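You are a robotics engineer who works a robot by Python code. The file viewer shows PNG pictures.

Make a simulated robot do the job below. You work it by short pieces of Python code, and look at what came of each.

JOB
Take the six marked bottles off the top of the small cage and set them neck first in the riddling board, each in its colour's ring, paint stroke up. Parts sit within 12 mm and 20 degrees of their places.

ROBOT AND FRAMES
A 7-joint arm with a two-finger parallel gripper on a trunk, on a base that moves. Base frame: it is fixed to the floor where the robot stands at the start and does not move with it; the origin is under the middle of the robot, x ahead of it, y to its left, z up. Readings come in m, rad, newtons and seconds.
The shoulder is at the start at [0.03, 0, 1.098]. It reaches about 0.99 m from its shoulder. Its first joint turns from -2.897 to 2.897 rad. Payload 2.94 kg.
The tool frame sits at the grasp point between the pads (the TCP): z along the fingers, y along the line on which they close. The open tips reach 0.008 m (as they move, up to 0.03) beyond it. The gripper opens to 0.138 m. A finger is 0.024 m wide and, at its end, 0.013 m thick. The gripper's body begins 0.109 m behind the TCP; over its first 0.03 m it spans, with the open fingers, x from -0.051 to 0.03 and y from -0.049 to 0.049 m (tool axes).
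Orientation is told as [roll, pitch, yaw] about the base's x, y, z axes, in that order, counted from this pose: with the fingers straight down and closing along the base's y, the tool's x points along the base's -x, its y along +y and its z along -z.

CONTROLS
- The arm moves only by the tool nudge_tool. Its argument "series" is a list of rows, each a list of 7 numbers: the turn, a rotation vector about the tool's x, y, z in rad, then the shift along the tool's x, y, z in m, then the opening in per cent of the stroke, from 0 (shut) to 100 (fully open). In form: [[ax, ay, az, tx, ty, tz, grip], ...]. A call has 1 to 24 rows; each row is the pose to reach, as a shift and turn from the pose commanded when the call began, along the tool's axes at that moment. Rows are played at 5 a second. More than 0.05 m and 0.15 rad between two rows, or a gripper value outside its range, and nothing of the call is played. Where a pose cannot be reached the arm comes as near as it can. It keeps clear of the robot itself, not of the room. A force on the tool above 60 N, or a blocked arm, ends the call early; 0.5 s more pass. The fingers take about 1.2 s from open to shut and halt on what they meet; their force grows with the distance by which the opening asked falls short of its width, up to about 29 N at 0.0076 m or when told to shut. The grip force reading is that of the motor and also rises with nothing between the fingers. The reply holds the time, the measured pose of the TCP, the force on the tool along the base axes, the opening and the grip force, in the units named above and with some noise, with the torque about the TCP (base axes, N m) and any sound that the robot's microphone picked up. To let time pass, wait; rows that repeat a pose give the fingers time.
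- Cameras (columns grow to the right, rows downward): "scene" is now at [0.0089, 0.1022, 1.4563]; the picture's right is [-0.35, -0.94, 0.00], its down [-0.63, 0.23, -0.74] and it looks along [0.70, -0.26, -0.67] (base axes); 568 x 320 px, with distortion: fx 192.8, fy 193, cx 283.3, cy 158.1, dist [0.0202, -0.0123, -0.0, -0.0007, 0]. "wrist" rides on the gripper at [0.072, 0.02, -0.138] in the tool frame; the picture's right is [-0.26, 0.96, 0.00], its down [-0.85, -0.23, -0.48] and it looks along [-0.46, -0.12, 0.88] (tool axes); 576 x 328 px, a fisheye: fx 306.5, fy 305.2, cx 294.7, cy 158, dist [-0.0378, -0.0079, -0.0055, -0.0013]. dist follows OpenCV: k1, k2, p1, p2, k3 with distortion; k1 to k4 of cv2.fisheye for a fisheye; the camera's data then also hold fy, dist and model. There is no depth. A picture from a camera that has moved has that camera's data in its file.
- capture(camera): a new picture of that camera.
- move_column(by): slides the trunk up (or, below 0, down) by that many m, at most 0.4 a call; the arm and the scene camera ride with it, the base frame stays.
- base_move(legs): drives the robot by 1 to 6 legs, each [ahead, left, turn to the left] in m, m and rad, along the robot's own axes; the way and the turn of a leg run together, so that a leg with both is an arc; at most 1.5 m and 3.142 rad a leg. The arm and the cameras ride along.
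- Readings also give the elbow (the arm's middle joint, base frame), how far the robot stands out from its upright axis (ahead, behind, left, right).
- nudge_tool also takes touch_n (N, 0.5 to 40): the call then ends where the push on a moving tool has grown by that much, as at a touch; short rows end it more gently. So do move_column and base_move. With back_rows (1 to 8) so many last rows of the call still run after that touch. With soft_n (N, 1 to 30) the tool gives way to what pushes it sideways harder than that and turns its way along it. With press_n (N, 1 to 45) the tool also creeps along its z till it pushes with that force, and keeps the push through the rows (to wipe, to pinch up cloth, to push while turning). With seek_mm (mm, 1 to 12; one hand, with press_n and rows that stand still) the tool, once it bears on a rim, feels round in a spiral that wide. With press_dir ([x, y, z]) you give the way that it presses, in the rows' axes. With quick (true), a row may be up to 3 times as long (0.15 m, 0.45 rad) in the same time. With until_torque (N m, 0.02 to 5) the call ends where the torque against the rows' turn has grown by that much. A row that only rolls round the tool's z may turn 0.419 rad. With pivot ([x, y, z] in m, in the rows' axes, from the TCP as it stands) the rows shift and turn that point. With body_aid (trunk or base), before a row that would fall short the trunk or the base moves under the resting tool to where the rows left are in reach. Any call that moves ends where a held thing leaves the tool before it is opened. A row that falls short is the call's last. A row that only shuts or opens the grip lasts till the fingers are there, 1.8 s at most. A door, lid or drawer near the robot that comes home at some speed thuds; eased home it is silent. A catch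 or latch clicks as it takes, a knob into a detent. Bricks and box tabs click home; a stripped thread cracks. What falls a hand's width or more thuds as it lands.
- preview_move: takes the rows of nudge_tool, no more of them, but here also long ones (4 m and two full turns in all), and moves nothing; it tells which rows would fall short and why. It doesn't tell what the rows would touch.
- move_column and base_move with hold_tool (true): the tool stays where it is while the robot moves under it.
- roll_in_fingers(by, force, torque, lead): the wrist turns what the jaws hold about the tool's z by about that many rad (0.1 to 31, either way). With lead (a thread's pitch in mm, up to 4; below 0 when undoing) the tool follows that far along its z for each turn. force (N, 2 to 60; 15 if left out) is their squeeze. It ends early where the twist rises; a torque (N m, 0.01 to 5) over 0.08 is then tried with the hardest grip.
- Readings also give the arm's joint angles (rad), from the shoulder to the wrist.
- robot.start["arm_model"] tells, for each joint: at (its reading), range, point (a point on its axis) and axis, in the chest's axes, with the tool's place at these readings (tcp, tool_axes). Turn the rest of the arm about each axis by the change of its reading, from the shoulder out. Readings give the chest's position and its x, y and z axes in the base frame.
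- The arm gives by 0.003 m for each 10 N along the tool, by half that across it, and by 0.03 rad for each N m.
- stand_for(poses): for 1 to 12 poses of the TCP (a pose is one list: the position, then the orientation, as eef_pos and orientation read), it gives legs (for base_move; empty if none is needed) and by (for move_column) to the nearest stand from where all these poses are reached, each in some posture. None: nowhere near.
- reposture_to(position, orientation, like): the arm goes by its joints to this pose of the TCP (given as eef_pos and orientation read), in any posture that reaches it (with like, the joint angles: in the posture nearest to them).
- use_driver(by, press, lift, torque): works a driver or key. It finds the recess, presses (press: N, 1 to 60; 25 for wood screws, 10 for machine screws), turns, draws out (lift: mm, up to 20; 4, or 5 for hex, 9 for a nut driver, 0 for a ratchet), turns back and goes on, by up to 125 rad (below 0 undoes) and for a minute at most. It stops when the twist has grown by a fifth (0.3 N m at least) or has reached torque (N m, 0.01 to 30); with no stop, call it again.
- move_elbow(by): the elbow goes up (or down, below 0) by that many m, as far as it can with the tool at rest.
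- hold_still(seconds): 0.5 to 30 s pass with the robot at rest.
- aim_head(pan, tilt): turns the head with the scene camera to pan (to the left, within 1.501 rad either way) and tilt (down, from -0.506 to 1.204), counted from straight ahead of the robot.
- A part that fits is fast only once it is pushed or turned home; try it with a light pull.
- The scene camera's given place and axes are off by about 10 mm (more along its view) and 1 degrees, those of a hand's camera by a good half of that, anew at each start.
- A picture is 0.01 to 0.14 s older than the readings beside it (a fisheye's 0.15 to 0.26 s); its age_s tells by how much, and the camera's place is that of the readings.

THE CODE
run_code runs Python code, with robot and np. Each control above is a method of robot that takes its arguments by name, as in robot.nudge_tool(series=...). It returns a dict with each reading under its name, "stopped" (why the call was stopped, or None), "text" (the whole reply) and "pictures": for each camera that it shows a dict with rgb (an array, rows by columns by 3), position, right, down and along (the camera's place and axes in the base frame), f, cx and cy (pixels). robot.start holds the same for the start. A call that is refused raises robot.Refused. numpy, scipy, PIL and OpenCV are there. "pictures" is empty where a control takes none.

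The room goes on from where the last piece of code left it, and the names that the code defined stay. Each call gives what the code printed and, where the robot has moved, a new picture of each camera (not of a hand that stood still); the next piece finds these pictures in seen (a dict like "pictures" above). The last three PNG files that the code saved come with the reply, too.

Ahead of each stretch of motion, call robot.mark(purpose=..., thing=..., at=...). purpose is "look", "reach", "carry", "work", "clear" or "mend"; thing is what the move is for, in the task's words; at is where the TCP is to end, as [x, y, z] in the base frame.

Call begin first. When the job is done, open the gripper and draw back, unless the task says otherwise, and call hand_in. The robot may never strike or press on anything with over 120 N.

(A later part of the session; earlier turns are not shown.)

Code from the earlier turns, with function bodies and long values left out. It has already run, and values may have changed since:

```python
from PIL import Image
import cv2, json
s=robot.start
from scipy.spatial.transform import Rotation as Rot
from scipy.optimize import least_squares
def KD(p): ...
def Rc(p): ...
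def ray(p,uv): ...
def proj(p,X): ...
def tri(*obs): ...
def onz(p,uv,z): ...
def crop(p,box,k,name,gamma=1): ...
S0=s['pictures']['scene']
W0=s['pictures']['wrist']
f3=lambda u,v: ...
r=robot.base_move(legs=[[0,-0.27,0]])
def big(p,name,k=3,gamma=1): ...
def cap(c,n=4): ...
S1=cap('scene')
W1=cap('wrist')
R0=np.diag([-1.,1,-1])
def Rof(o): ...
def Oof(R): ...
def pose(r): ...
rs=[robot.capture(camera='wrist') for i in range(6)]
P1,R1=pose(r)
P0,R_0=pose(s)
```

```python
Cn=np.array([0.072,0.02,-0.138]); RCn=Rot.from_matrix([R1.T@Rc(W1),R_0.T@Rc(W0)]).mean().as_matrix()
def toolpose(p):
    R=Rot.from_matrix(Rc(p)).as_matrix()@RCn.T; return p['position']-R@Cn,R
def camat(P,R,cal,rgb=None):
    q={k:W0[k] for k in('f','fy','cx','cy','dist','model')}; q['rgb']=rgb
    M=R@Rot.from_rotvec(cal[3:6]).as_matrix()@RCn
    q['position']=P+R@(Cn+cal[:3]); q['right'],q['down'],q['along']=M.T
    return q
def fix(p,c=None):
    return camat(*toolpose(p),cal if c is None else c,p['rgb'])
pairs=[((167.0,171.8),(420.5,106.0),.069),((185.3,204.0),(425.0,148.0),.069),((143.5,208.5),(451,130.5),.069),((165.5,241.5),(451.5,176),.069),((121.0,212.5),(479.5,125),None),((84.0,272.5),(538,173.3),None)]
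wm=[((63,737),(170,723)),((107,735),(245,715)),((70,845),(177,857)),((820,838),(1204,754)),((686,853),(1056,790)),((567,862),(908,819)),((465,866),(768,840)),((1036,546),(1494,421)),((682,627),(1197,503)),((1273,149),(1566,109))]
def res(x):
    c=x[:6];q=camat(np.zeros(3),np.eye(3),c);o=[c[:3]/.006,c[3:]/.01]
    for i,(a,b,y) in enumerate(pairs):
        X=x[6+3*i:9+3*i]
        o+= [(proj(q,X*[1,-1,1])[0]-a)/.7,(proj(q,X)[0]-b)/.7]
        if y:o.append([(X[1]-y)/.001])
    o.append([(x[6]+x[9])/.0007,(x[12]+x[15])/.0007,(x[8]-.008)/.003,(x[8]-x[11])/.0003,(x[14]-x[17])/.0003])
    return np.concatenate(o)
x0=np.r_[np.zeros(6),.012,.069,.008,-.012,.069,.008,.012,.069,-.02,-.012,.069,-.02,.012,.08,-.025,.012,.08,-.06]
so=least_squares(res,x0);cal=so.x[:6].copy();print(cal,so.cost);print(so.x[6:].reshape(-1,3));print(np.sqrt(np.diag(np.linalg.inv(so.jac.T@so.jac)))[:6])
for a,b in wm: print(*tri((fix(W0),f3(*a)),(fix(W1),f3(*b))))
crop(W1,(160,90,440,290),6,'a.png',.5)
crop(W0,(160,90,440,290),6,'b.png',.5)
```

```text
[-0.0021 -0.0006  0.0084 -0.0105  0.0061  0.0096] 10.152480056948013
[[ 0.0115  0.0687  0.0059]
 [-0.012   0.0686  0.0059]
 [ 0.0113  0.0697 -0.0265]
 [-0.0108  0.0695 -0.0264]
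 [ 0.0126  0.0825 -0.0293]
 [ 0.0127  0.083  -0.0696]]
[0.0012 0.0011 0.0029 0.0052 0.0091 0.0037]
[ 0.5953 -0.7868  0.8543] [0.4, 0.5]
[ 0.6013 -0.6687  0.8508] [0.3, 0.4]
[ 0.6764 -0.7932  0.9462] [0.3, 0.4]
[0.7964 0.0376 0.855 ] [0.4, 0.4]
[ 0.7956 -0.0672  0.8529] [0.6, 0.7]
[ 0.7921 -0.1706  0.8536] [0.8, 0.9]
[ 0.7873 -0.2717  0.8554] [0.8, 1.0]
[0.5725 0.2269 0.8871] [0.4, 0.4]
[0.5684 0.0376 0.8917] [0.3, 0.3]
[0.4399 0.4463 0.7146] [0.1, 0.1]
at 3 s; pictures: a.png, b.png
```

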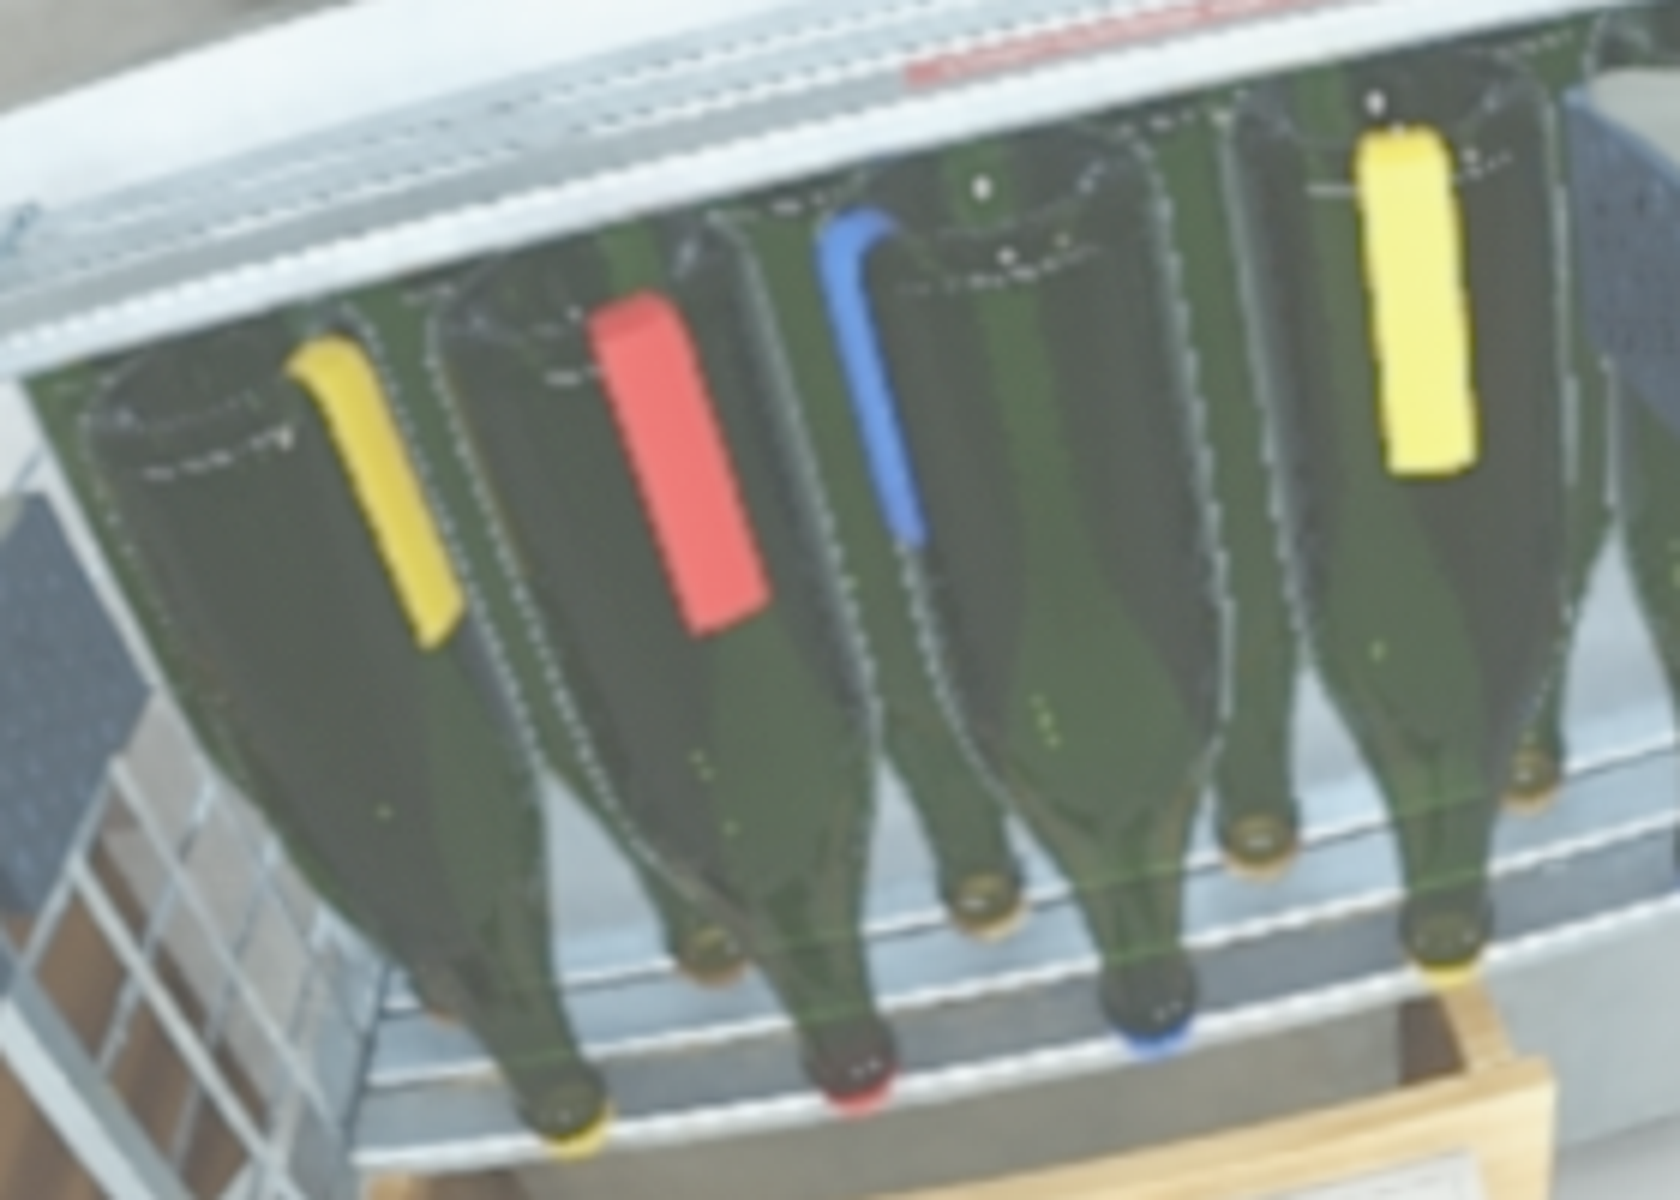

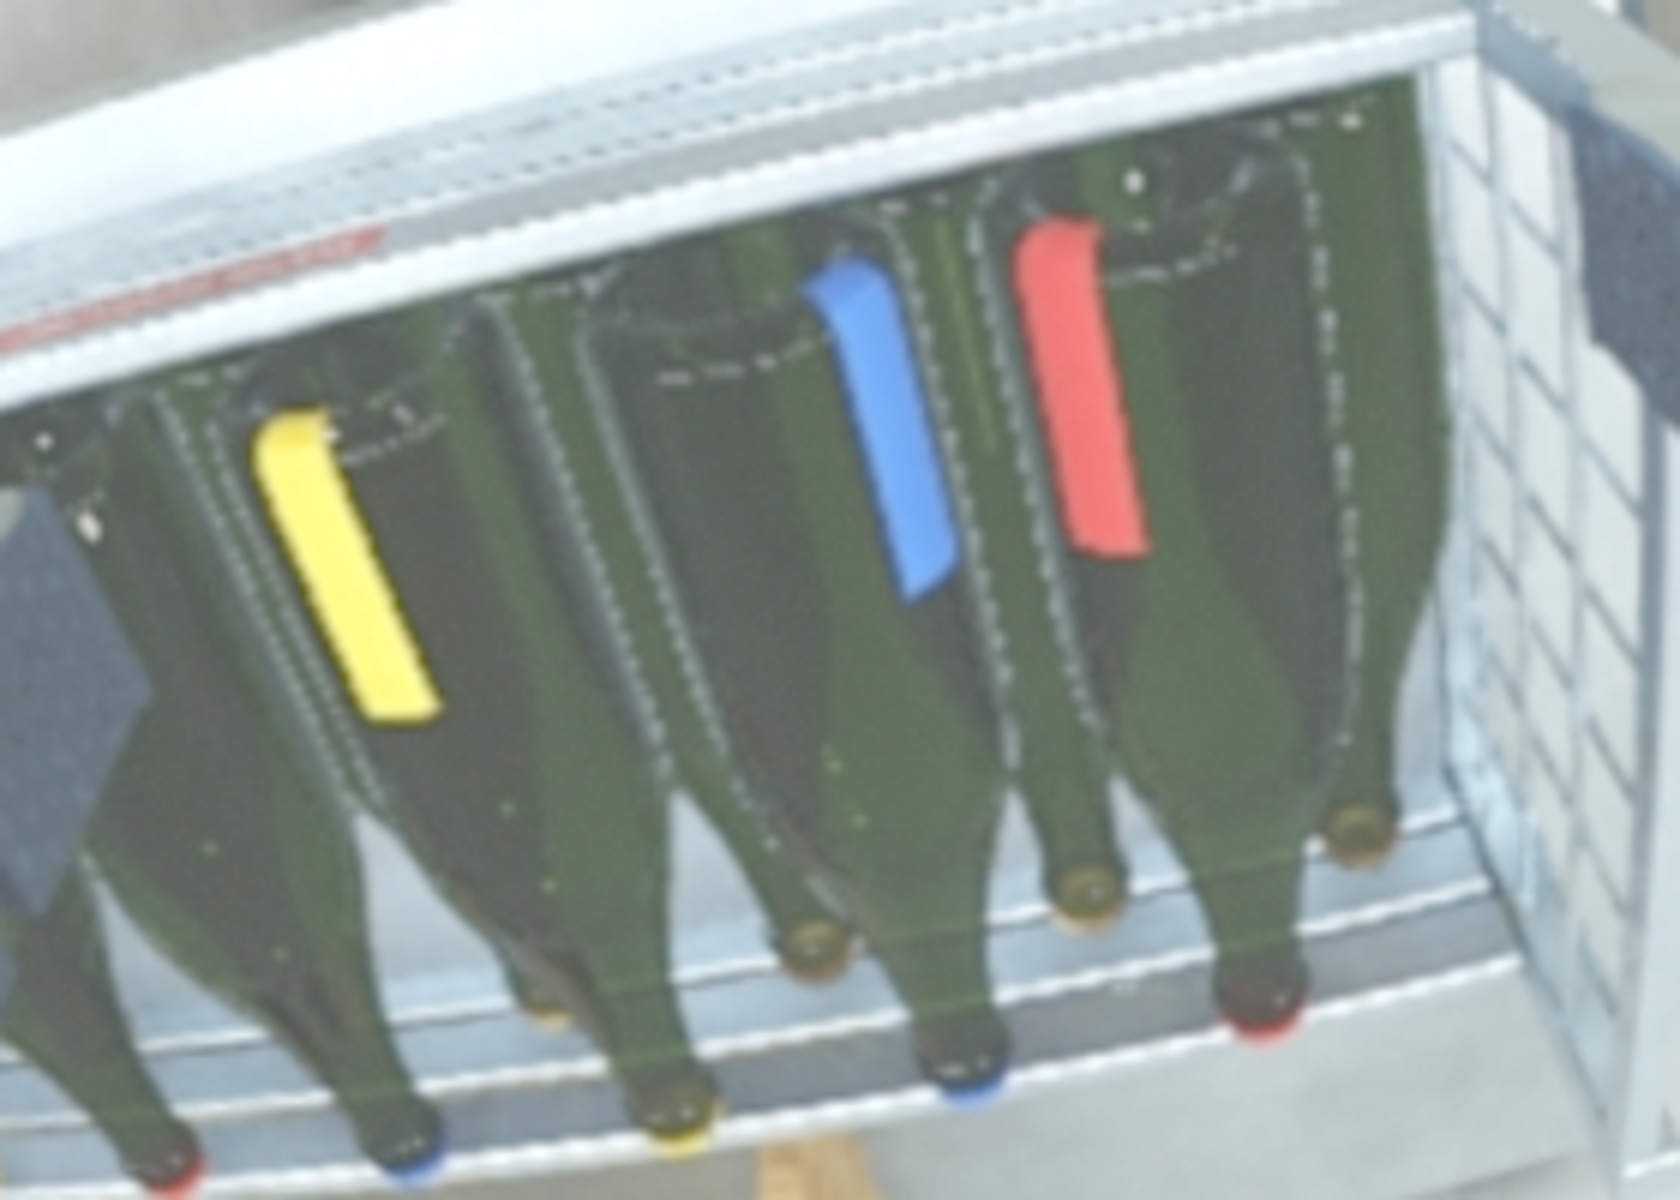

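```python
def un(uv,o,k): return (np.array(uv,float)+.5)/k-.5+o
u6=lambda uv:un(uv,(160,90),6)
sil=[(W1,5,[(95,480),(150,590),(400,425),(500,660)]),(W1,4,[(440,370),(525,630),(770,310),(850,590)]),(W1,3,[(820,270),(912,570),(1165,210),(1215,520)]),(W1,2,[(1228,200),(1275,500),(1558,150),(1572,450)]),
(W0,3,[(190,460),(320,740)]),(W0,2,[(225,480),(345,750),(520,360),(635,670)]),(W0,1,[(590,380),(690,660),(915,290),(990,620)]),(W0,0,[(978,280),(1050,590),(1312,220),(1348,520)])]
lips=[(W1,5,(562,1108)),(W1,4,(848,1058)),(W1,3,(1148,998)),(W1,2,(1446,932)),(W0,4,(160,1158)),(W0,3,(400,1132)),(W0,2,(670,1098)),(W0,1,(961,1050)),(W0,0,(1260,990))]
def bax(x,i):
    a=np.array([np.cos(x[3]),np.sin(x[3]),0]);l=np.array([-a[1],a[0],0])
    return np.array([.6,x[0],x[1]])-l*x[2]*(i-2.5),a
def resb(x,c):
    o=[]
    for p,i,pts in sil:
        q=fix(p,c);C,a=bax(x,i);d=ray(q,u6(pts));n=np.cross(d,a);n/=np.linalg.norm(n,axis=1)[:,None]
        o.append((abs(n@(C-q['position']))-x[4])/.0008)
    for p,i,uv in lips:
        q=fix(p,c);C,a=bax(x,i);o.append((proj(q,C+a*x[5])[0]-u6(uv))/.6)
    return np.concatenate(o)
so2=least_squares(lambda x:np.r_[res(x[:24]),resb(x[24:],x[:6])],np.r_[so.x,0,.85,.103,0,.042,.19])
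cal=so2.x[:6].copy();B=so2.x[24:];print(cal,B,so2.cost);print(resb(B,cal).round(1));print(np.sqrt(np.diag(np.linalg.inv(so2.jac.T@so2.jac)))[[0,1,2,3,4,5,24,25,26,27,28,29]])
def oncyl(q,uv,C,a,rad):
    d=ray(q,uv);o=q['position']-C;dp=d-a*(d@a);op=o-a*(o@a)
    A_=dp@dp;b=op@dp;t=(-b-np.sqrt(max(0,b*b-A_*(op@op-rad**2))))/A_;X=o+t*d
    l=np.cross([0,0,1],a);l/=np.linalg.norm(l);u=np.cross(a,l)
    return round(X@a,4),round(np.degrees(np.arctan2(X@l,X@u)),1)
for p,i,pts in [(W1,5,[(428,650),(466,603)]),(W1,4,[(698,637),(771,600),(590,330)]),(W1,3,[(926,540)]),(W1,2,[(1391,473),(1477,462)]),(W0,2,[(366,720),(443,710)]),(W0,1,[(906,604),(960,560)]),(W0,0,[(1075,546),(1150,553)])]:
    print(i,[oncyl(fix(p),u6(uv),*bax(B,i),B[4]+.0005) for uv in pts])
# profile
def prof(q,uv,C,a):
    d=ray(q,uv);n=np.cross(d,a);n/=np.linalg.norm(n);t=np.linalg.lstsq(np.c_[d,-a],C-q['position'],rcond=None)[0]
    return round(t[1],4),round(abs(n@(C-q['position'])),4)
print([prof(fix(W1),u6(uv),*bax(B,2)) for uv in[(1295,610),(1312,665),(1345,725),(1378,785),(1397,845),(1405,895),(1400,930),(1494,930),(1487,880),(1495,810),(1450,985)]])
print([prof(fix(W1),u6(uv),*bax(B,4)) for uv in[(878,710),(882,770),(873,850),(868,910),(872,970),(882,1015),(895,1050)]])
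for n,a,b in [('post',(97,635),(333,555)),('front top L',(1215,290),(1590,210)),('front top R',(182,552),(445,458))]:
    print(n,*tri((fix(W0),f3(*a)),(fix(W1),f3(*b))))
print(onz(fix(W1),f3(620,963),.955),onz(fix(W1),f3(1710,262),.955))
```

```text
[-0.0022 -0.0016  0.0081 -0.015   0.0076  0.0054] [-0.0054  0.8495  0.1036 -0.0265  0.0429  0.1798] 38.43000739698723
[-0.4 -1.3 -2.1 -0.3 -1.7  2.9  0.9  1.   2.1 -1.8  0.1 -0.3  0.6 -0.4  1.3  0.2  0.2 -0.2 -0.3  1.5 -0.1  0.6 -1.1 -2.   1.  -0.7  1.1  0.2 -0.4 -0.8 -0.2
 -2.2  0.4 -0.5  0.6 -0.1 -0.1 -1.4 -0.2 -0.1 -0.1  1.4  0.2  1.4  0.6  1.1  0.4  0.2]
[0.0008 0.0006 0.0029 0.0029 0.0049 0.0023 0.0013 0.0031 0.0001 0.0025 0.0002 0.0027]
5 [(np.float64(-0.0319), np.float64(56.0)), (np.float64(-0.0309), np.float64(86.8))]
4 [(np.float64(-0.031), np.float64(11.7)), (np.float64(-0.0315), np.float64(40.0)), (np.float64(-0.1199), np.float64(10.4))]
3 [(np.float64(-0.0354), np.float64(-51.7))]
2 [(np.float64(-0.0321), np.float64(-25.5)), (np.float64(-0.0319), np.float64(4.5))]
2 [(np.float64(-0.0316), np.float64(-27.9)), (np.float64(-0.0335), np.float64(5.0))]
1 [(np.float64(-0.0323), np.float64(33.6)), (np.float64(-0.0306), np.float64(64.4))]
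0 [(np.float64(-0.0321), np.float64(-52.6)), (np.float64(-0.034), np.float64(-22.6))]
[(np.float64(0.037), np.float64(0.0408)), (np.float64(0.0584), np.float64(0.0376)), (np.float64(0.0839), np.float64(0.0293)), (np.float64(0.1108), np.float64(0.0204)), (np.float64(0.1384), np.float64(0.0154)), (np.float64(0.1623), np.float64(0.0136)), (np.float64(0.1793), np.float64(0.0158)), (np.float64(0.1825), np.float64(0.0169)), (np.float64(0.1579), np.float64(0.0144)), (np.float64(0.1258), np.float64(0.0173)), (np.float64(0.2104), np.float64(0.0013))]
[(np.float64(0.0388), np.float64(0.042)), (np.float64(0.0613), np.float64(0.0381)), (np.float64(0.0917), np.float64(0.0285)), (np.float64(0.116), np.float64(0.0213)), (np.float64(0.1428), np.float64(0.0166)), (np.float64(0.165), np.float64(0.015)), (np.float64(0.1839), np.float64(0.0154))]
post [ 0.4559 -0.3794  0.9392] [0.5, 0.6]
front top L [0.4763 0.3513 0.8424] [0.6, 0.5]
front top R [ 0.4573 -0.3538  0.8388] [0.3, 0.4]
[ 0.7899 -0.3699  0.955 ] [0.4733 0.3548 0.955 ]
at 3 s; pictures: none, as the robot has not moved
```

```python
AM=s['arm_model'];qa=np.array(AM['at']);QR=np.array(AM['range']);PT=np.array(AM['point']);AX=np.array(AM['axis']);AX/=np.linalg.norm(AX,axis=1)[:,None]
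def rod(a,t):
    K=np.array([[0,-a[2],a[1]],[a[2],0,-a[0]],[-a[1],a[0],0]]);return np.eye(3)+np.sin(t)*K+(1-np.cos(t))*K@K
def fk(q):
    R=np.eye(3);t=np.zeros(3);pts=[]
    for i in range(7):
        pts.append(R@PT[i]+t);Ri=rod(AX[i],q[i]-qa[i]);t=t+R@(PT[i]-Ri@PT[i]);R=R@Ri
    return R@np.array(AM['tcp'])+t,R@np.array(AM['tool_axes']).T,np.array(pts)
def ik(P,R,ch,q0=qa,w=.003):
    def f(q):
        p,Rr,_=fk(q);return np.r_[p+ch-P,.3*Rot.from_matrix(Rr@R.T).as_rotvec(),w*(q-q0)]
    o=least_squares(f,np.clip(q0,QR[:,0]+.06,QR[:,1]-.06),bounds=(QR[:,0]+.05,QR[:,1]-.05),max_nfev=60)
    return o.x,np.linalg.norm(o.fun[:6])
def frame(a):
    a=np.array(a,float);a/=np.linalg.norm(a);l=np.cross([0,0,1],a);l/=np.linalg.norm(l);return a,l,np.cross(a,l)
def toolR(a,rho,tau):
    a,l,u=frame(a);rho=np.radians(rho);tau=np.radians(tau)
    h=np.cos(rho)*u+np.sin(rho)*l;y=np.cos(rho)*l-np.sin(rho)*u
    z=-np.cos(tau)*h+np.sin(tau)*a
    return np.c_[np.cross(y,z),y,z]
TH=[-37.6,49,-11,-67,26,71]
ah=np.array([np.cos(.72),-.02,-np.sin(.72)])
H={'LL':[.605,-.55,.85],'LM':[.601,-.669,.85],'LR':[.597,-.787,.85],'UL':[.684,-.552,.945],'UM':[.68,-.672,.945],'UR':[.676,-.79,.945]}
for tau in(20,30):
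  for ch in([0,-.275,1.1],[.08,-.33,1.1],[.08,-.33,1.22],[.0,-.55,1.1],[.0,-.55,1.22]):
    ch=np.array(ch);out=[]
    for i in(0,1,5):
        C,a=bax(B,i);q,e=ik(C+[-.012,0,.012],toolR(a,0,tau),ch);out.append(f"b{i}:{e:.3f}")
    for h,i in[('LL',1),('LM',5),('LR',4),('UR',3),('UM',0),('UL',2),('LL',3),('UL',5),('UR',1),('LR',0),('UM',4)]:
        q,e=ik(np.array(H[h])-ah*.09,toolR(ah,-TH[i],tau),ch);out.append(f"{h}{i}:{e:.3f}/{q[5]:.1f}")
    print(tau,ch,*out)
```

```text
20 [ 0.    -0.275  1.1  ] b0:0.001 b1:0.000 b5:0.000 LL1:0.005/2.0 LM5:0.069/2.0 LR4:0.108/1.9 UR3:0.000/0.9 UM0:0.000/1.5 UL2:0.018/1.9 LL3:0.000/1.1 UL5:0.042/2.0 UR1:0.183/1.9 LR0:0.000/1.2 UM4:0.106/2.0
20 [ 0.08 -0.33  1.1 ] b0:0.000 b1:0.000 b5:0.000 LL1:0.000/1.6 LM5:0.006/2.0 LR4:0.036/2.0 UR3:0.000/0.9 UM0:0.000/1.3 UL2:0.000/1.6 LL3:0.000/1.1 UL5:0.000/1.8 UR1:0.113/2.0 LR0:0.000/1.0 UM4:0.036/2.0
20 [ 0.08 -0.33  1.22] b0:0.001 b1:0.000 b5:0.000 LL1:0.000/1.4 LM5:0.013/2.0 LR4:0.036/1.8 UR3:0.000/0.8 UM0:0.000/1.1 UL2:0.000/1.4 LL3:0.000/1.0 UL5:0.000/1.7 UR1:0.103/2.0 LR0:0.000/0.8 UM4:0.019/2.0
20 [ 0.   -0.55  1.1 ] b0:0.168 b1:0.099 b5:0.000 LL1:0.000/1.2 LM5:0.000/1.4 LR4:0.000/1.7 UR3:0.000/1.3 UM0:0.000/1.6 UL2:0.000/1.9 LL3:0.000/1.5 UL5:0.000/1.4 UR1:0.037/2.0 LR0:0.000/1.2 UM4:0.005/2.0
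20 [ 0.   -0.55  1.22] b0:0.176 b1:0.106 b5:0.000 LL1:0.000/1.1 LM5:0.000/1.3 LR4:0.000/1.5 UR3:0.000/1.1 UM0:0.000/1.4 UL2:0.000/1.6 LL3:0.000/1.4 UL5:0.000/1.2 UR1:0.030/1.9 LR0:0.000/1.0 UM4:0.000/1.7
30 [ 0.    -0.275  1.1  ] b0:0.000 b1:0.000 b5:0.000 LL1:0.000/1.6 LM5:0.036/1.9 LR4:0.079/1.8 UR3:0.000/0.7 UM0:0.000/1.3 UL2:0.000/1.6 LL3:0.000/0.9 UL5:0.011/1.9 UR1:0.149/1.8 LR0:0.000/0.9 UM4:0.074/1.9
30 [ 0.08 -0.33  1.1 ] b0:0.000 b1:0.000 b5:0.000 LL1:0.000/1.3 LM5:0.000/1.7 LR4:0.007/1.9 UR3:0.000/0.7 UM0:0.000/1.1 UL2:0.000/1.4 LL3:0.000/1.0 UL5:0.000/1.6 UR1:0.079/2.0 LR0:0.000/0.7 UM4:0.002/2.0
30 [ 0.08 -0.33  1.22] b0:0.000 b1:0.000 b5:0.000 LL1:0.000/1.2 LM5:0.000/1.6 LR4:0.007/1.8 UR3:0.000/0.6 UM0:0.000/0.9 UL2:0.000/1.1 LL3:0.000/1.0 UL5:0.000/1.4 UR1:0.071/1.9 LR0:0.000/0.6 UM4:0.000/1.7
30 [ 0.   -0.55  1.1 ] b0:0.155 b1:0.083 b5:0.000 LL1:0.000/1.0 LM5:0.000/1.2 LR4:0.000/1.4 UR3:0.000/1.1 UM0:0.000/1.4 UL2:0.000/1.6 LL3:0.000/1.3 UL5:0.000/1.2 UR1:0.003/1.9 LR0:0.000/1.0 UM4:0.000/1.6
30 [ 0.   -0.55  1.22] b0:0.165 b1:0.093 b5:0.000 LL1:0.000/0.8 LM5:0.000/1.1 LR4:0.000/1.2 UR3:0.000/0.9 UM0:0.000/1.2 UL2:0.000/1.3 LL3:0.000/1.2 UL5:0.000/1.0 UR1:0.000/1.7 LR0:0.000/0.8 UM4:0.000/1.4
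at 3 s; pictures: none, as the robot has not moved
```

```python
from scipy.spatial.transform import Slerp
from scipy.interpolate import PchipInterpolator
from scipy.ndimage import gaussian_filter1d
def meas():
    return toolpose(robot.capture(camera='wrist')['pictures']['wrist'])
Pc,Rcm=meas();Gc=100.
def plan(wps,v=.042,w=.13,smooth=.8,vend=None):
    Ps=np.array([Pc]+[x[0] for x in wps]);Rs=Rot.from_matrix([Rcm]+[x[1] for x in wps]);Gs=np.array([Gc]+[x[2] for x in wps],float)
    d=np.maximum(np.linalg.norm(np.diff(Ps,axis=0),axis=1)/v,(Rs[:-1].inv()*Rs[1:]).magnitude()/w)+1e-4
    T=np.r_[0,np.cumsum(d)];N=600;tt=np.linspace(0,T[-1],N)
    X=np.c_[(Rs[0].inv()*Slerp(T,Rs)(tt)).as_rotvec(),(np.array([np.interp(tt,T,Ps[:,k]) for k in range(3)]).T-Pc)@Rcm,np.interp(tt,T,Gs)]
    if len(wps)>1 and smooth:
        Xp=np.r_[2*X[0]-X[:0:-1],X,2*X[-1]-X[-2::-1]];X=gaussian_filter1d(Xp,min(smooth*N/T[-1],N/5),axis=0)[N-1:2*N-1]
    n=max(1,int(np.ceil(T[-1])))
    while True:
        k=np.arange(n);sp=np.minimum(1,np.minimum((k+1)*.38,(n-k)*.34))
        if sp.sum()>=T[-1]:break
        n+=1
    ts=np.cumsum(sp)/sp.sum()*T[-1]
    rows=np.array([np.interp(ts,tt,X[:,k]) for k in range(7)]).T;rows[:,6]=np.clip(rows[:,6],0,100)
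    return [(Pc+Rcm@x[3:6],Rcm@Rot.from_rotvec(x[:3]).as_matrix(),round(float(x[6]),2)) for x in rows]
def torows(tr): return [[*map(float,Rot.from_matrix(Rcm.T@R).as_rotvec()),*map(float,(P-Pc)@Rcm),float(g)] for P,R,g in tr]
def brief(r): print('t',r['time_s'],'pos',r['eef_pos'],'ori',r['orientation'],'F',r['ft_force'],'T',r['torque'],'w',r['grip_width'],r['grip_force'],'q',r['joint angles'],'elbow',r['elbow'],'STOP',r['stopped'])
def play(tr,**kw):
    global Pc,Rcm,Gc,last
    for i in range(0,len(tr),24):
        part=tr[i:i+24];last=robot.nudge_tool(series=torows(part),**kw)
        if last['stopped']:
            Pc,Rcm=meas();print(last['text']);return last
        Pc,Rcm,Gc=part[-1]
        if 'short' in last['text']: print(last['text']);return last
    brief(last);return last
def go(wps,v=.042,w=.13,smooth=.8,**kw): return play(plan(wps,v,w,smooth),**kw)
def prev(tr): print(robot.preview_move(series=torows(tr))['text'])
TAU=25;GO=65.5
def grasp(i,sg=-.008,zt=.014,g=0):
    C,a=bax(B,i);R=toolR(a,g,TAU);return C+a*sg-R[:,2]*zt,R
Pg,Rg=grasp(1);Pp=Pg-Rg[:,2]*.075
tr=plan([(Pp-Rg[:,2]*.04+[0,-.015,0],Rg,GO),(Pp,Rg,GO)]);print(len(tr));prev(tr)
robot.mark(purpose="reach",thing="blue marked bottle",at=list(map(float,Pg)))
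play(tr)
W2=cap('wrist');S2=cap('scene');print(toolpose(W2),Pc,Rcm,W2['spread'])
big(W2,'a.png',3,.55);big(S2,'b.png')
```

```text
11
every row is in reach
t 5.6 pos [0.5577, 0.1501, 0.9284] ori [-0.002, -0.432, -0.024] F [-1.1, 0.0, -0.6] T [0.0, 0.0, 0.03] w 0.0922 0.1 q [-0.623, 0.806, 0.293, 1.328, -0.726, 0.852, 1.267] elbow [0.2546, -0.1031, 1.3226] STOP None
(array([0.558 , 0.1517, 0.9299]), array([[-0.9073,  0.0252,  0.4197],
       [ 0.0227,  0.9997, -0.011 ],
       [-0.4198, -0.0005, -0.9076]])) [0.5585 0.1512 0.9302] [[-0.906   0.0265  0.4225]
 [ 0.024   0.9996 -0.0112]
 [-0.4226  0.     -0.9063]] [0. 0. 0.]
at 6 s; pictures: scene, wrist, a.png, b.png
```

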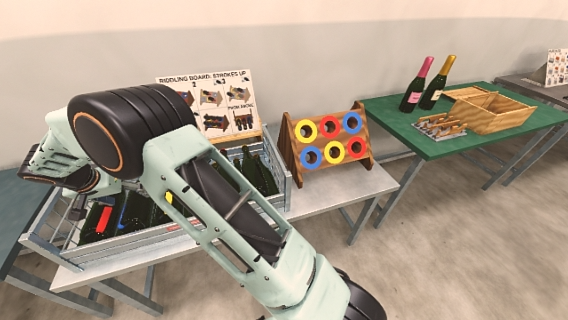

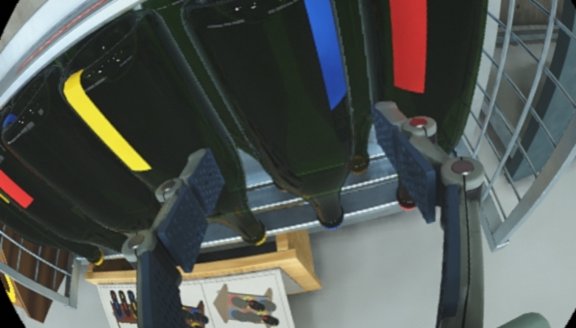

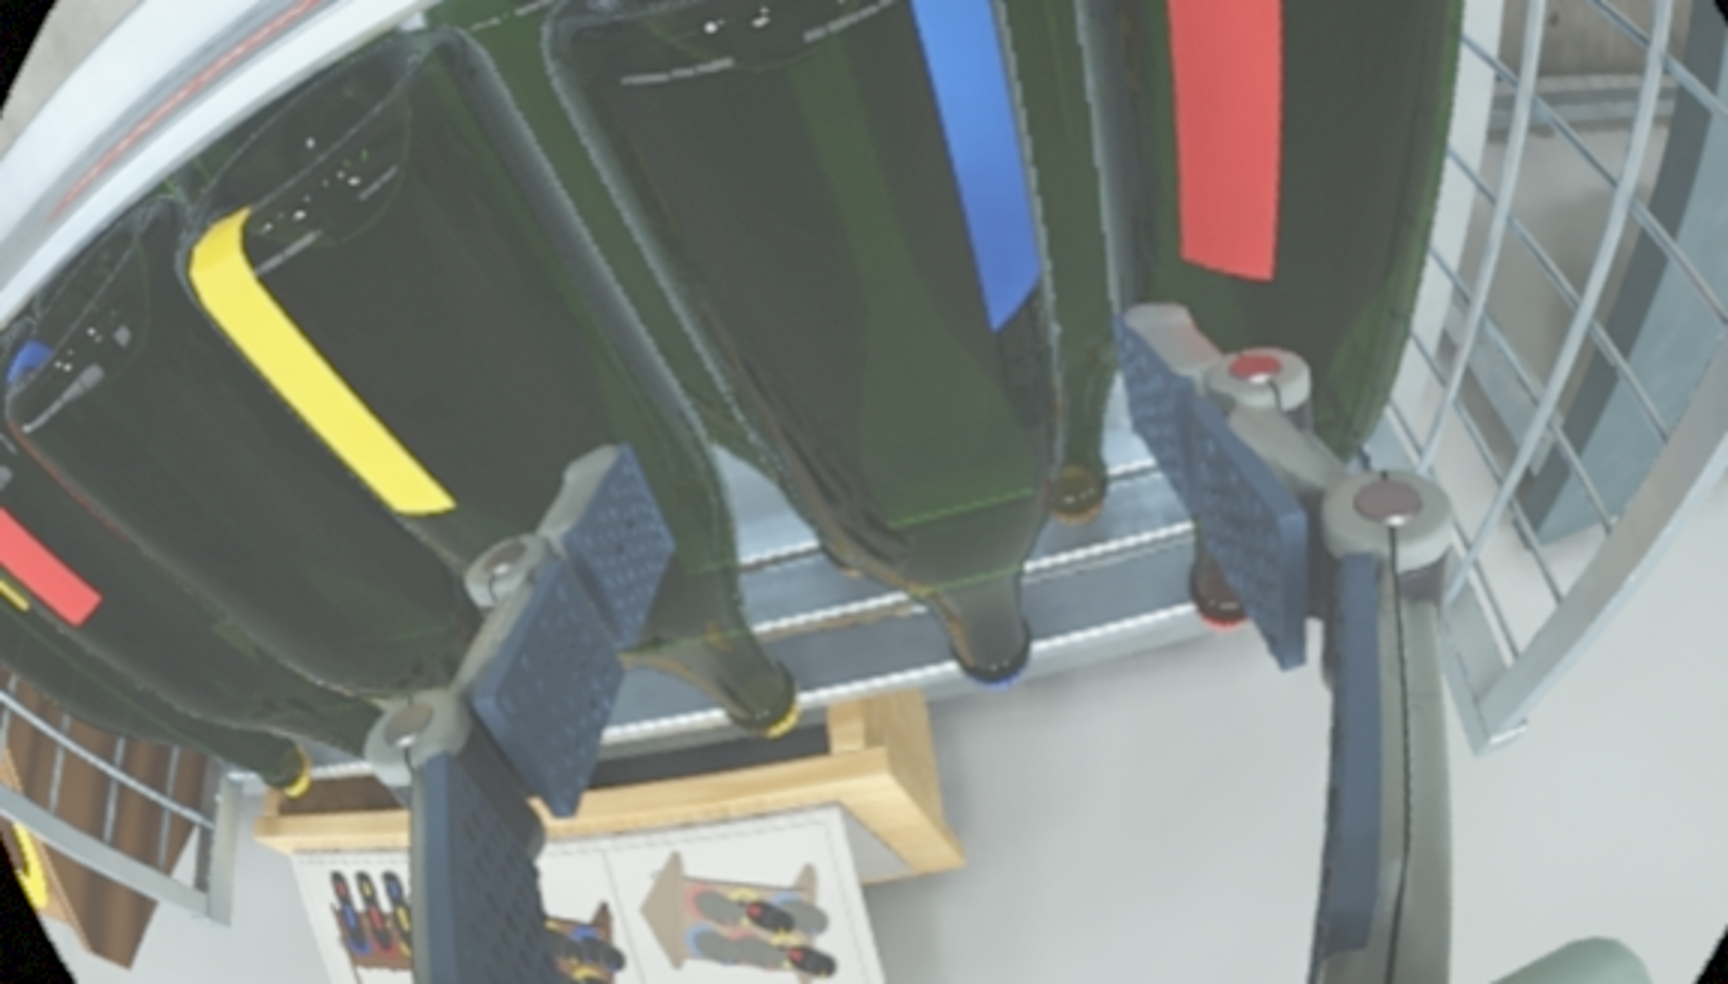

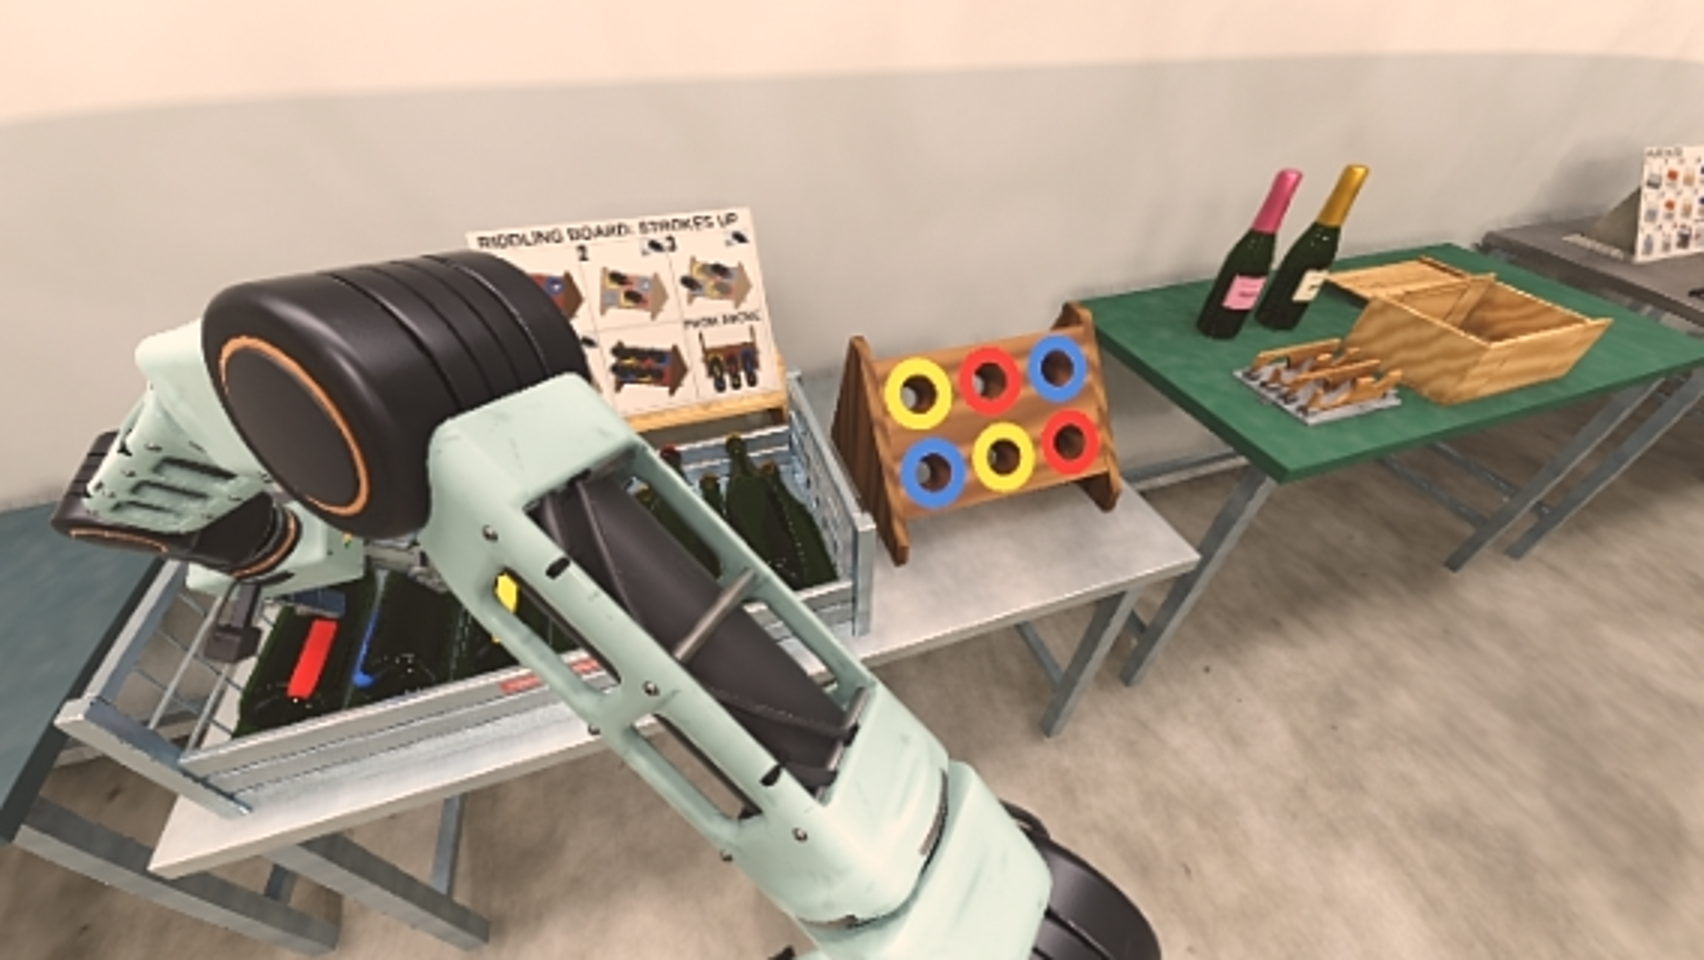

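```python
u3=lambda uv:un(uv,(0,0),3)
SIL=[(p,i,u6(pts)) for p,i,pts in sil]+[(W2,1,u3([(568,120),(650,290),(725,420),(1005,50),(1030,190),(1050,300)])),(W2,2,u3([(520,110),(600,255),(680,390)])),(W2,0,u3([(1085,60),(1100,190),(1113,290)]))]
LIP=[(p,i,u6(uv)) for p,i,uv in lips]+[(W2,1,u3((992,643))),(W2,2,u3((760,699))),(W2,0,u3((1222,588))),(W2,5,u3((283,768)))]
FE=[[(W0,u6((906,604))),(W2,u3((994,333)))],
[(W0,u6((366,720))),(W1,u6((1391,473))),(W2,u3((393,511)))],
[(W0,u6((443,710))),(W1,u6((1477,462))),(W2,u3((456,507)))],
[(W0,u6((1075,546))),(W2,u3((1183,257)))],[(W0,u6((1150,553))),(W2,u3((1274,281)))],
[(W1,u6((771,600))),(W2,u3((102,599)))],[(W1,u6((698,637))),(W2,u3((79,626)))],
[(W0,u3((860,925))),(W1,u3((1216,846))),(W2,u3((836,806)))],[(W0,u3((424,941))),(W1,u3((681,932))),(W2,u3((291,853)))]]
FE+=[[(W0,u3(a)),(W1,u3(b))] for a,b in wm[:3]+wm[-1:]]
pairs2=[(u3((628,447)),u3((1119,318)),.0461),(u3((675,548)),u3((1130,420)),.0461),(u3((505,562)),u3((1255,367)),None),(u3((410,724)),u3((1388,499)),None)]
def resall(x):
    c=x[:6];b=x[24:30];o=[res(x[:24])];Q={}
    def F(p):
        if id(p) not in Q:Q[id(p)]=fix(p,c)
        return Q[id(p)]
    for p,i,pts in SIL:
        q=F(p);C,a=bax(b,i);d=ray(q,pts);n=np.cross(d,a);n/=np.linalg.norm(n,axis=1)[:,None]
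        o.append((abs(n@(C-q['position']))-b[4])/(.0005 if p is W2 else .001))
    for p,i,uv in LIP:
        C,a=bax(b,i);o.append((proj(F(p),C+a*b[5])[0]-uv)/.8)
    q=camat(np.zeros(3),np.eye(3),c)
    for i,(a,b_,y) in enumerate(pairs2):
        X=x[30+3*i:33+3*i];o+=[(proj(q,X*[1,-1,1])[0]-a)/.7,(proj(q,X)[0]-b_)/.7]
        if y:o.append([(X[1]-y)/.001])
        o.append([(X[0]-x[6+3*[0,1,4,5][i]])/.0003,(x[7+3*[0,1,4,5][i]]-X[1]-.0229)/.0005])
    for i,f in enumerate(FE):
        for p,uv in f:o.append((proj(F(p),x[42+3*i:45+3*i])[0]-uv)/.6)
    return np.concatenate(o)
x0=np.r_[so2.x,.012,.046,.024,-.012,.046,.024,.012,.06,-.01,.012,.06,-.05,np.concatenate([tri(*[(fix(p),uv) for p,uv in f])[0] for f in FE])]
so3=least_squares(resall,x0,loss='soft_l1',x_scale='jac');cal=so3.x[:6].copy();B=so3.x[24:30].copy()
print(cal,B,so3.cost,len(so3.fun));print(so3.x[6:24].reshape(-1,3));print(so3.x[30:].reshape(-1,3));print(np.sqrt(np.diag(np.linalg.inv(so3.jac.T@so3.jac)))[[0,1,2,3,4,5,24,25,26,27,28,29]])
print(so3.fun.round(1))
print(grasp(1)[0],Pg)
crop(S2,(270,95,385,195),12,'a.png')
```

```text
[-0.0021 -0.002   0.0065 -0.0168  0.0061  0.0042] [-0.0046  0.8508  0.1035 -0.0252  0.0431  0.1822] 56.8278802557442 193
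[[ 0.0113  0.0689  0.0046]
 [-0.012   0.0688  0.0046]
 [ 0.0114  0.0695 -0.0283]
 [-0.0109  0.0694 -0.0283]
 [ 0.0128  0.082  -0.0315]
 [ 0.0125  0.0832 -0.0712]]
[[ 0.0113  0.0464  0.02  ]
 [-0.0119  0.0461  0.0223]
 [ 0.0128  0.0591 -0.0161]
 [ 0.0125  0.0604 -0.0548]
 [ 0.5722  0.1767  0.8878]
 [ 0.5692  0.0289  0.8899]
 [ 0.5688  0.0512  0.8954]
 [ 0.5732  0.2209  0.8788]
 [ 0.5753  0.238   0.8899]
 [ 0.5664 -0.1316  0.8837]
 [ 0.5674 -0.1512  0.8911]
 [ 0.8876  0.0437  0.8736]
 [ 0.8762 -0.3741  0.8716]
 [ 0.6035 -0.7941  0.8459]
 [ 0.6086 -0.6739  0.8434]
 [ 0.6846 -0.7987  0.9398]
 [ 0.4374  0.4476  0.7214]]
[0.0007 0.0003 0.0031 0.0012 0.0041 0.0011 0.0005 0.0023 0.0002 0.0024 0.0002 0.0027]
[-0.3 -0.3  1.1 -1.7  0.6  0.4 -0.2 -0.6  0.5  0.  -0.1 -0.9  1.  -0.8 -2.2 -0.2  0.3 -2.3  0.5  1.5  0.5  0.4 -0.1  0.3  0.2  0.4 -0.1  0.3 -0.2 -0.2  0.3
 -0.5  0.5  0.2 -1.   0.7 -1.1  0.1 -0.  -0.2 -0.9 -2.2 -0.8 -1.3  2.5  0.4  0.4  1.6 -1.5 -0.1 -0.4  0.2 -0.6  1.2  0.3 -0.1 -0.5 -0.3  1.2 -0.3  0.2 -1.1
 -1.8  0.7 -0.7  0.5 -0.2 -0.2 -0.5  0.6  4.5  4.4 -0.9 -1.4 -0.5  3.6  2.5  2.2 -0.8 -0.2 -2.   0.4 -1.2  0.7 -0.   0.6  0.2 -0.2 -0.8  0.4  0.3  0.4  1.4
  0.4  1.3  0.5  1.   0.2  0.3 -0.9  1.6 -1.6 -0.8  1.5 -0.8 -1.5 -0.4 -0.4 -0.  -1.4  0.5  0.3  0.1 -0.7  0.2 -3.3  0.5  3.8 -0.   0.2 -0.3 -0.1 -1.7  0.3
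  1.1 -0.   0.1 -0.3 -0.7 -0.   0.6 -0.  -0.1  1.1 -0.8 -0.3  0.3  0.9 -0.6 -0.6 -0.4 -0.   0.5 -0.5  0.8  0.  -0.7  0.2 -0.   0.2 -0.6 -0.1  0.2 -0.3  1.3
  0.2 -0.4  0.1  0.1 -0.1 -0.1 -0.  -0.   0.   0.  -0.2 -0.4 -0.6 -0.2  0.5  0.4  0.7  0.2  0.   0.2 -0.7 -0.2  0.1  0.8 -0.1 -0.6  0.1  0.6 -0.1 -0.4 -0.1
  0.8  0.  -0.6 -0.  -0.2  0.   0.2]
[0.59   0.151  0.8635] [0.5902 0.1504 0.8622]
at 6 s; pictures: a.png
```

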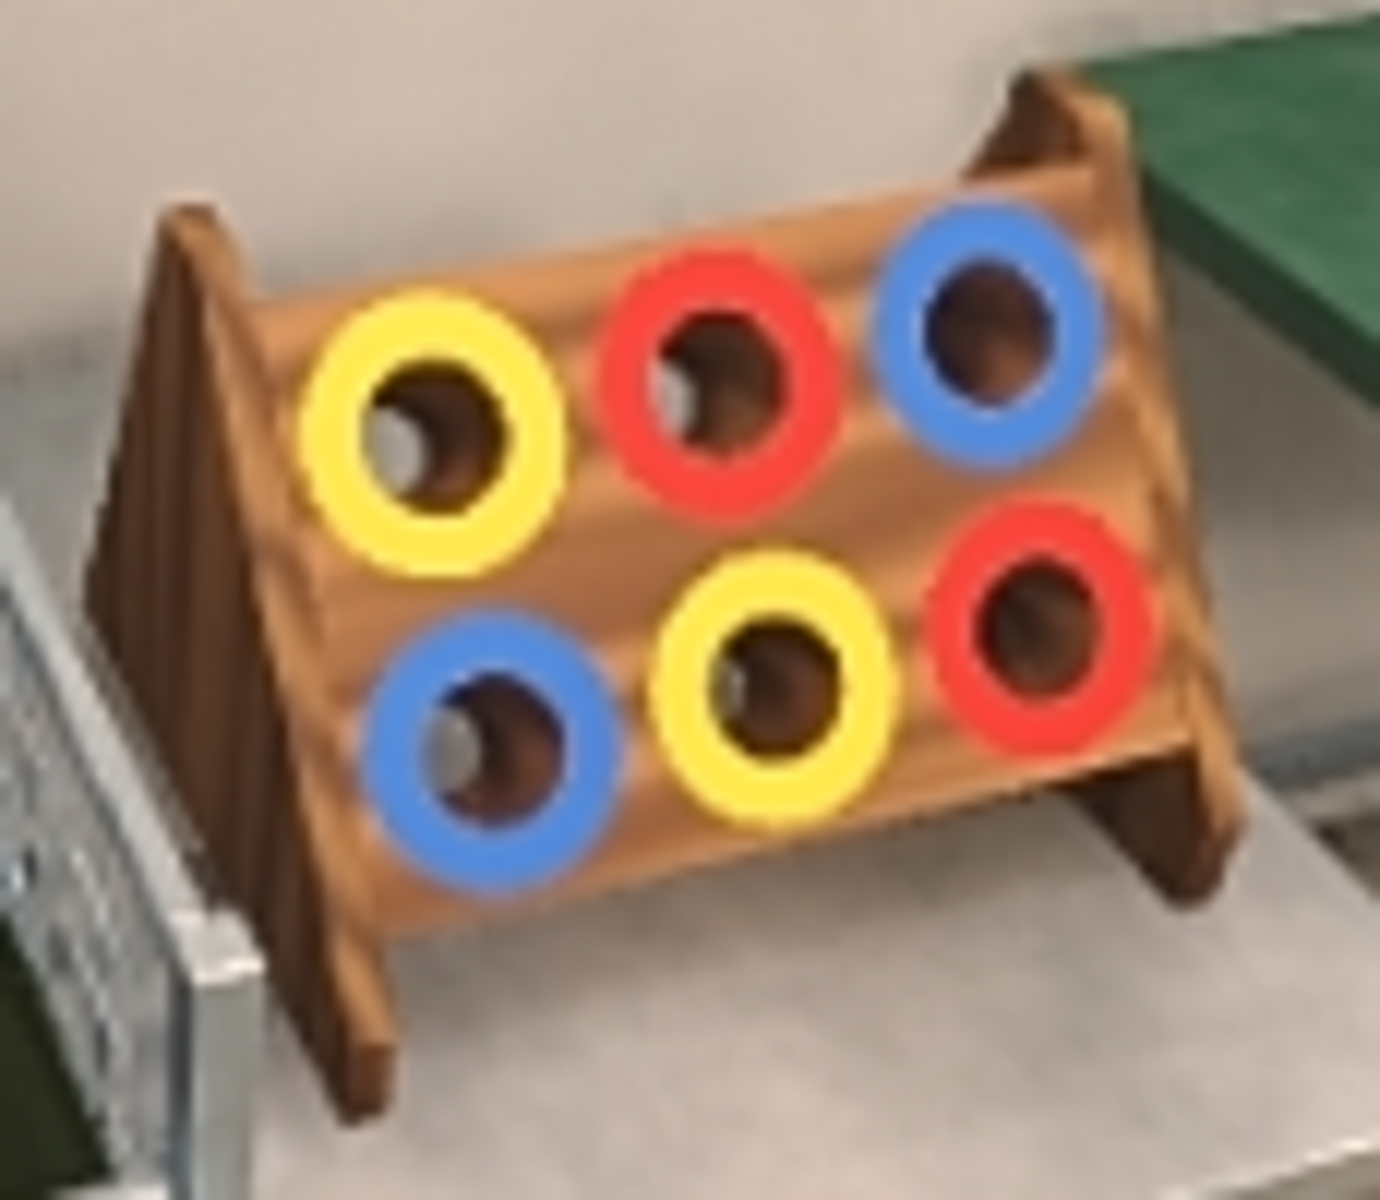

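```python
PR=np.array([(-.122,.036),(-.112,.0425),(.025,.0425),(.04,.0415),(.06,.0378),(.088,.029),(.113,.021),(.14,.016),(.165,.0143),(.182,.0162),(.195,.0145)])
def outline(q,C,a):
    ss=np.linspace(-.11,.195,40);rr=np.interp(ss,*PR.T);dr=np.gradient(rr,ss)
    o=q['position']-C;so_=o@a;n=o-a*so_;D=np.linalg.norm(n);n/=D;m=np.cross(a,n);pts=[]
    for s_,r_,d_ in zip(ss,rr,dr):
        c=(r_+d_*(so_-s_))/D
        if abs(c)<1:
            for sg in(1,-1):pts.append(C+a*s_+r_*(c*n+sg*np.sqrt(1-c*c)*m))
    return np.array(pts)
def circ(C,a,rad,n=36):
    a,l,u=frame(a);t=np.linspace(0,2*np.pi,n,endpoint=False);return C+rad*(np.outer(np.cos(t),l)+np.outer(np.sin(t),u))
def over(q,X,name,box=None,k=3,gamma=.6):
    h,w=q['rgb'].shape[:2];box=box or(0,0,w,h);crop(q,box,k,name,gamma);im=np.array(Image.open(name))
    for u in (proj(q,X)-box[:2]+.5)*k-.5:
        if abs(u).max()<5000:cv2.circle(im,(int(round(u[0])),int(round(u[1]))),2,(255,0,255),-1)
    Image.fromarray(im).save(name)
q=fix(W2);over(q,np.concatenate([outline(q,*bax(B,i)) for i in range(3)]),'a.png',(120,0,440,260),5,.5)
```

```text
at 6 s; pictures: a.png
```

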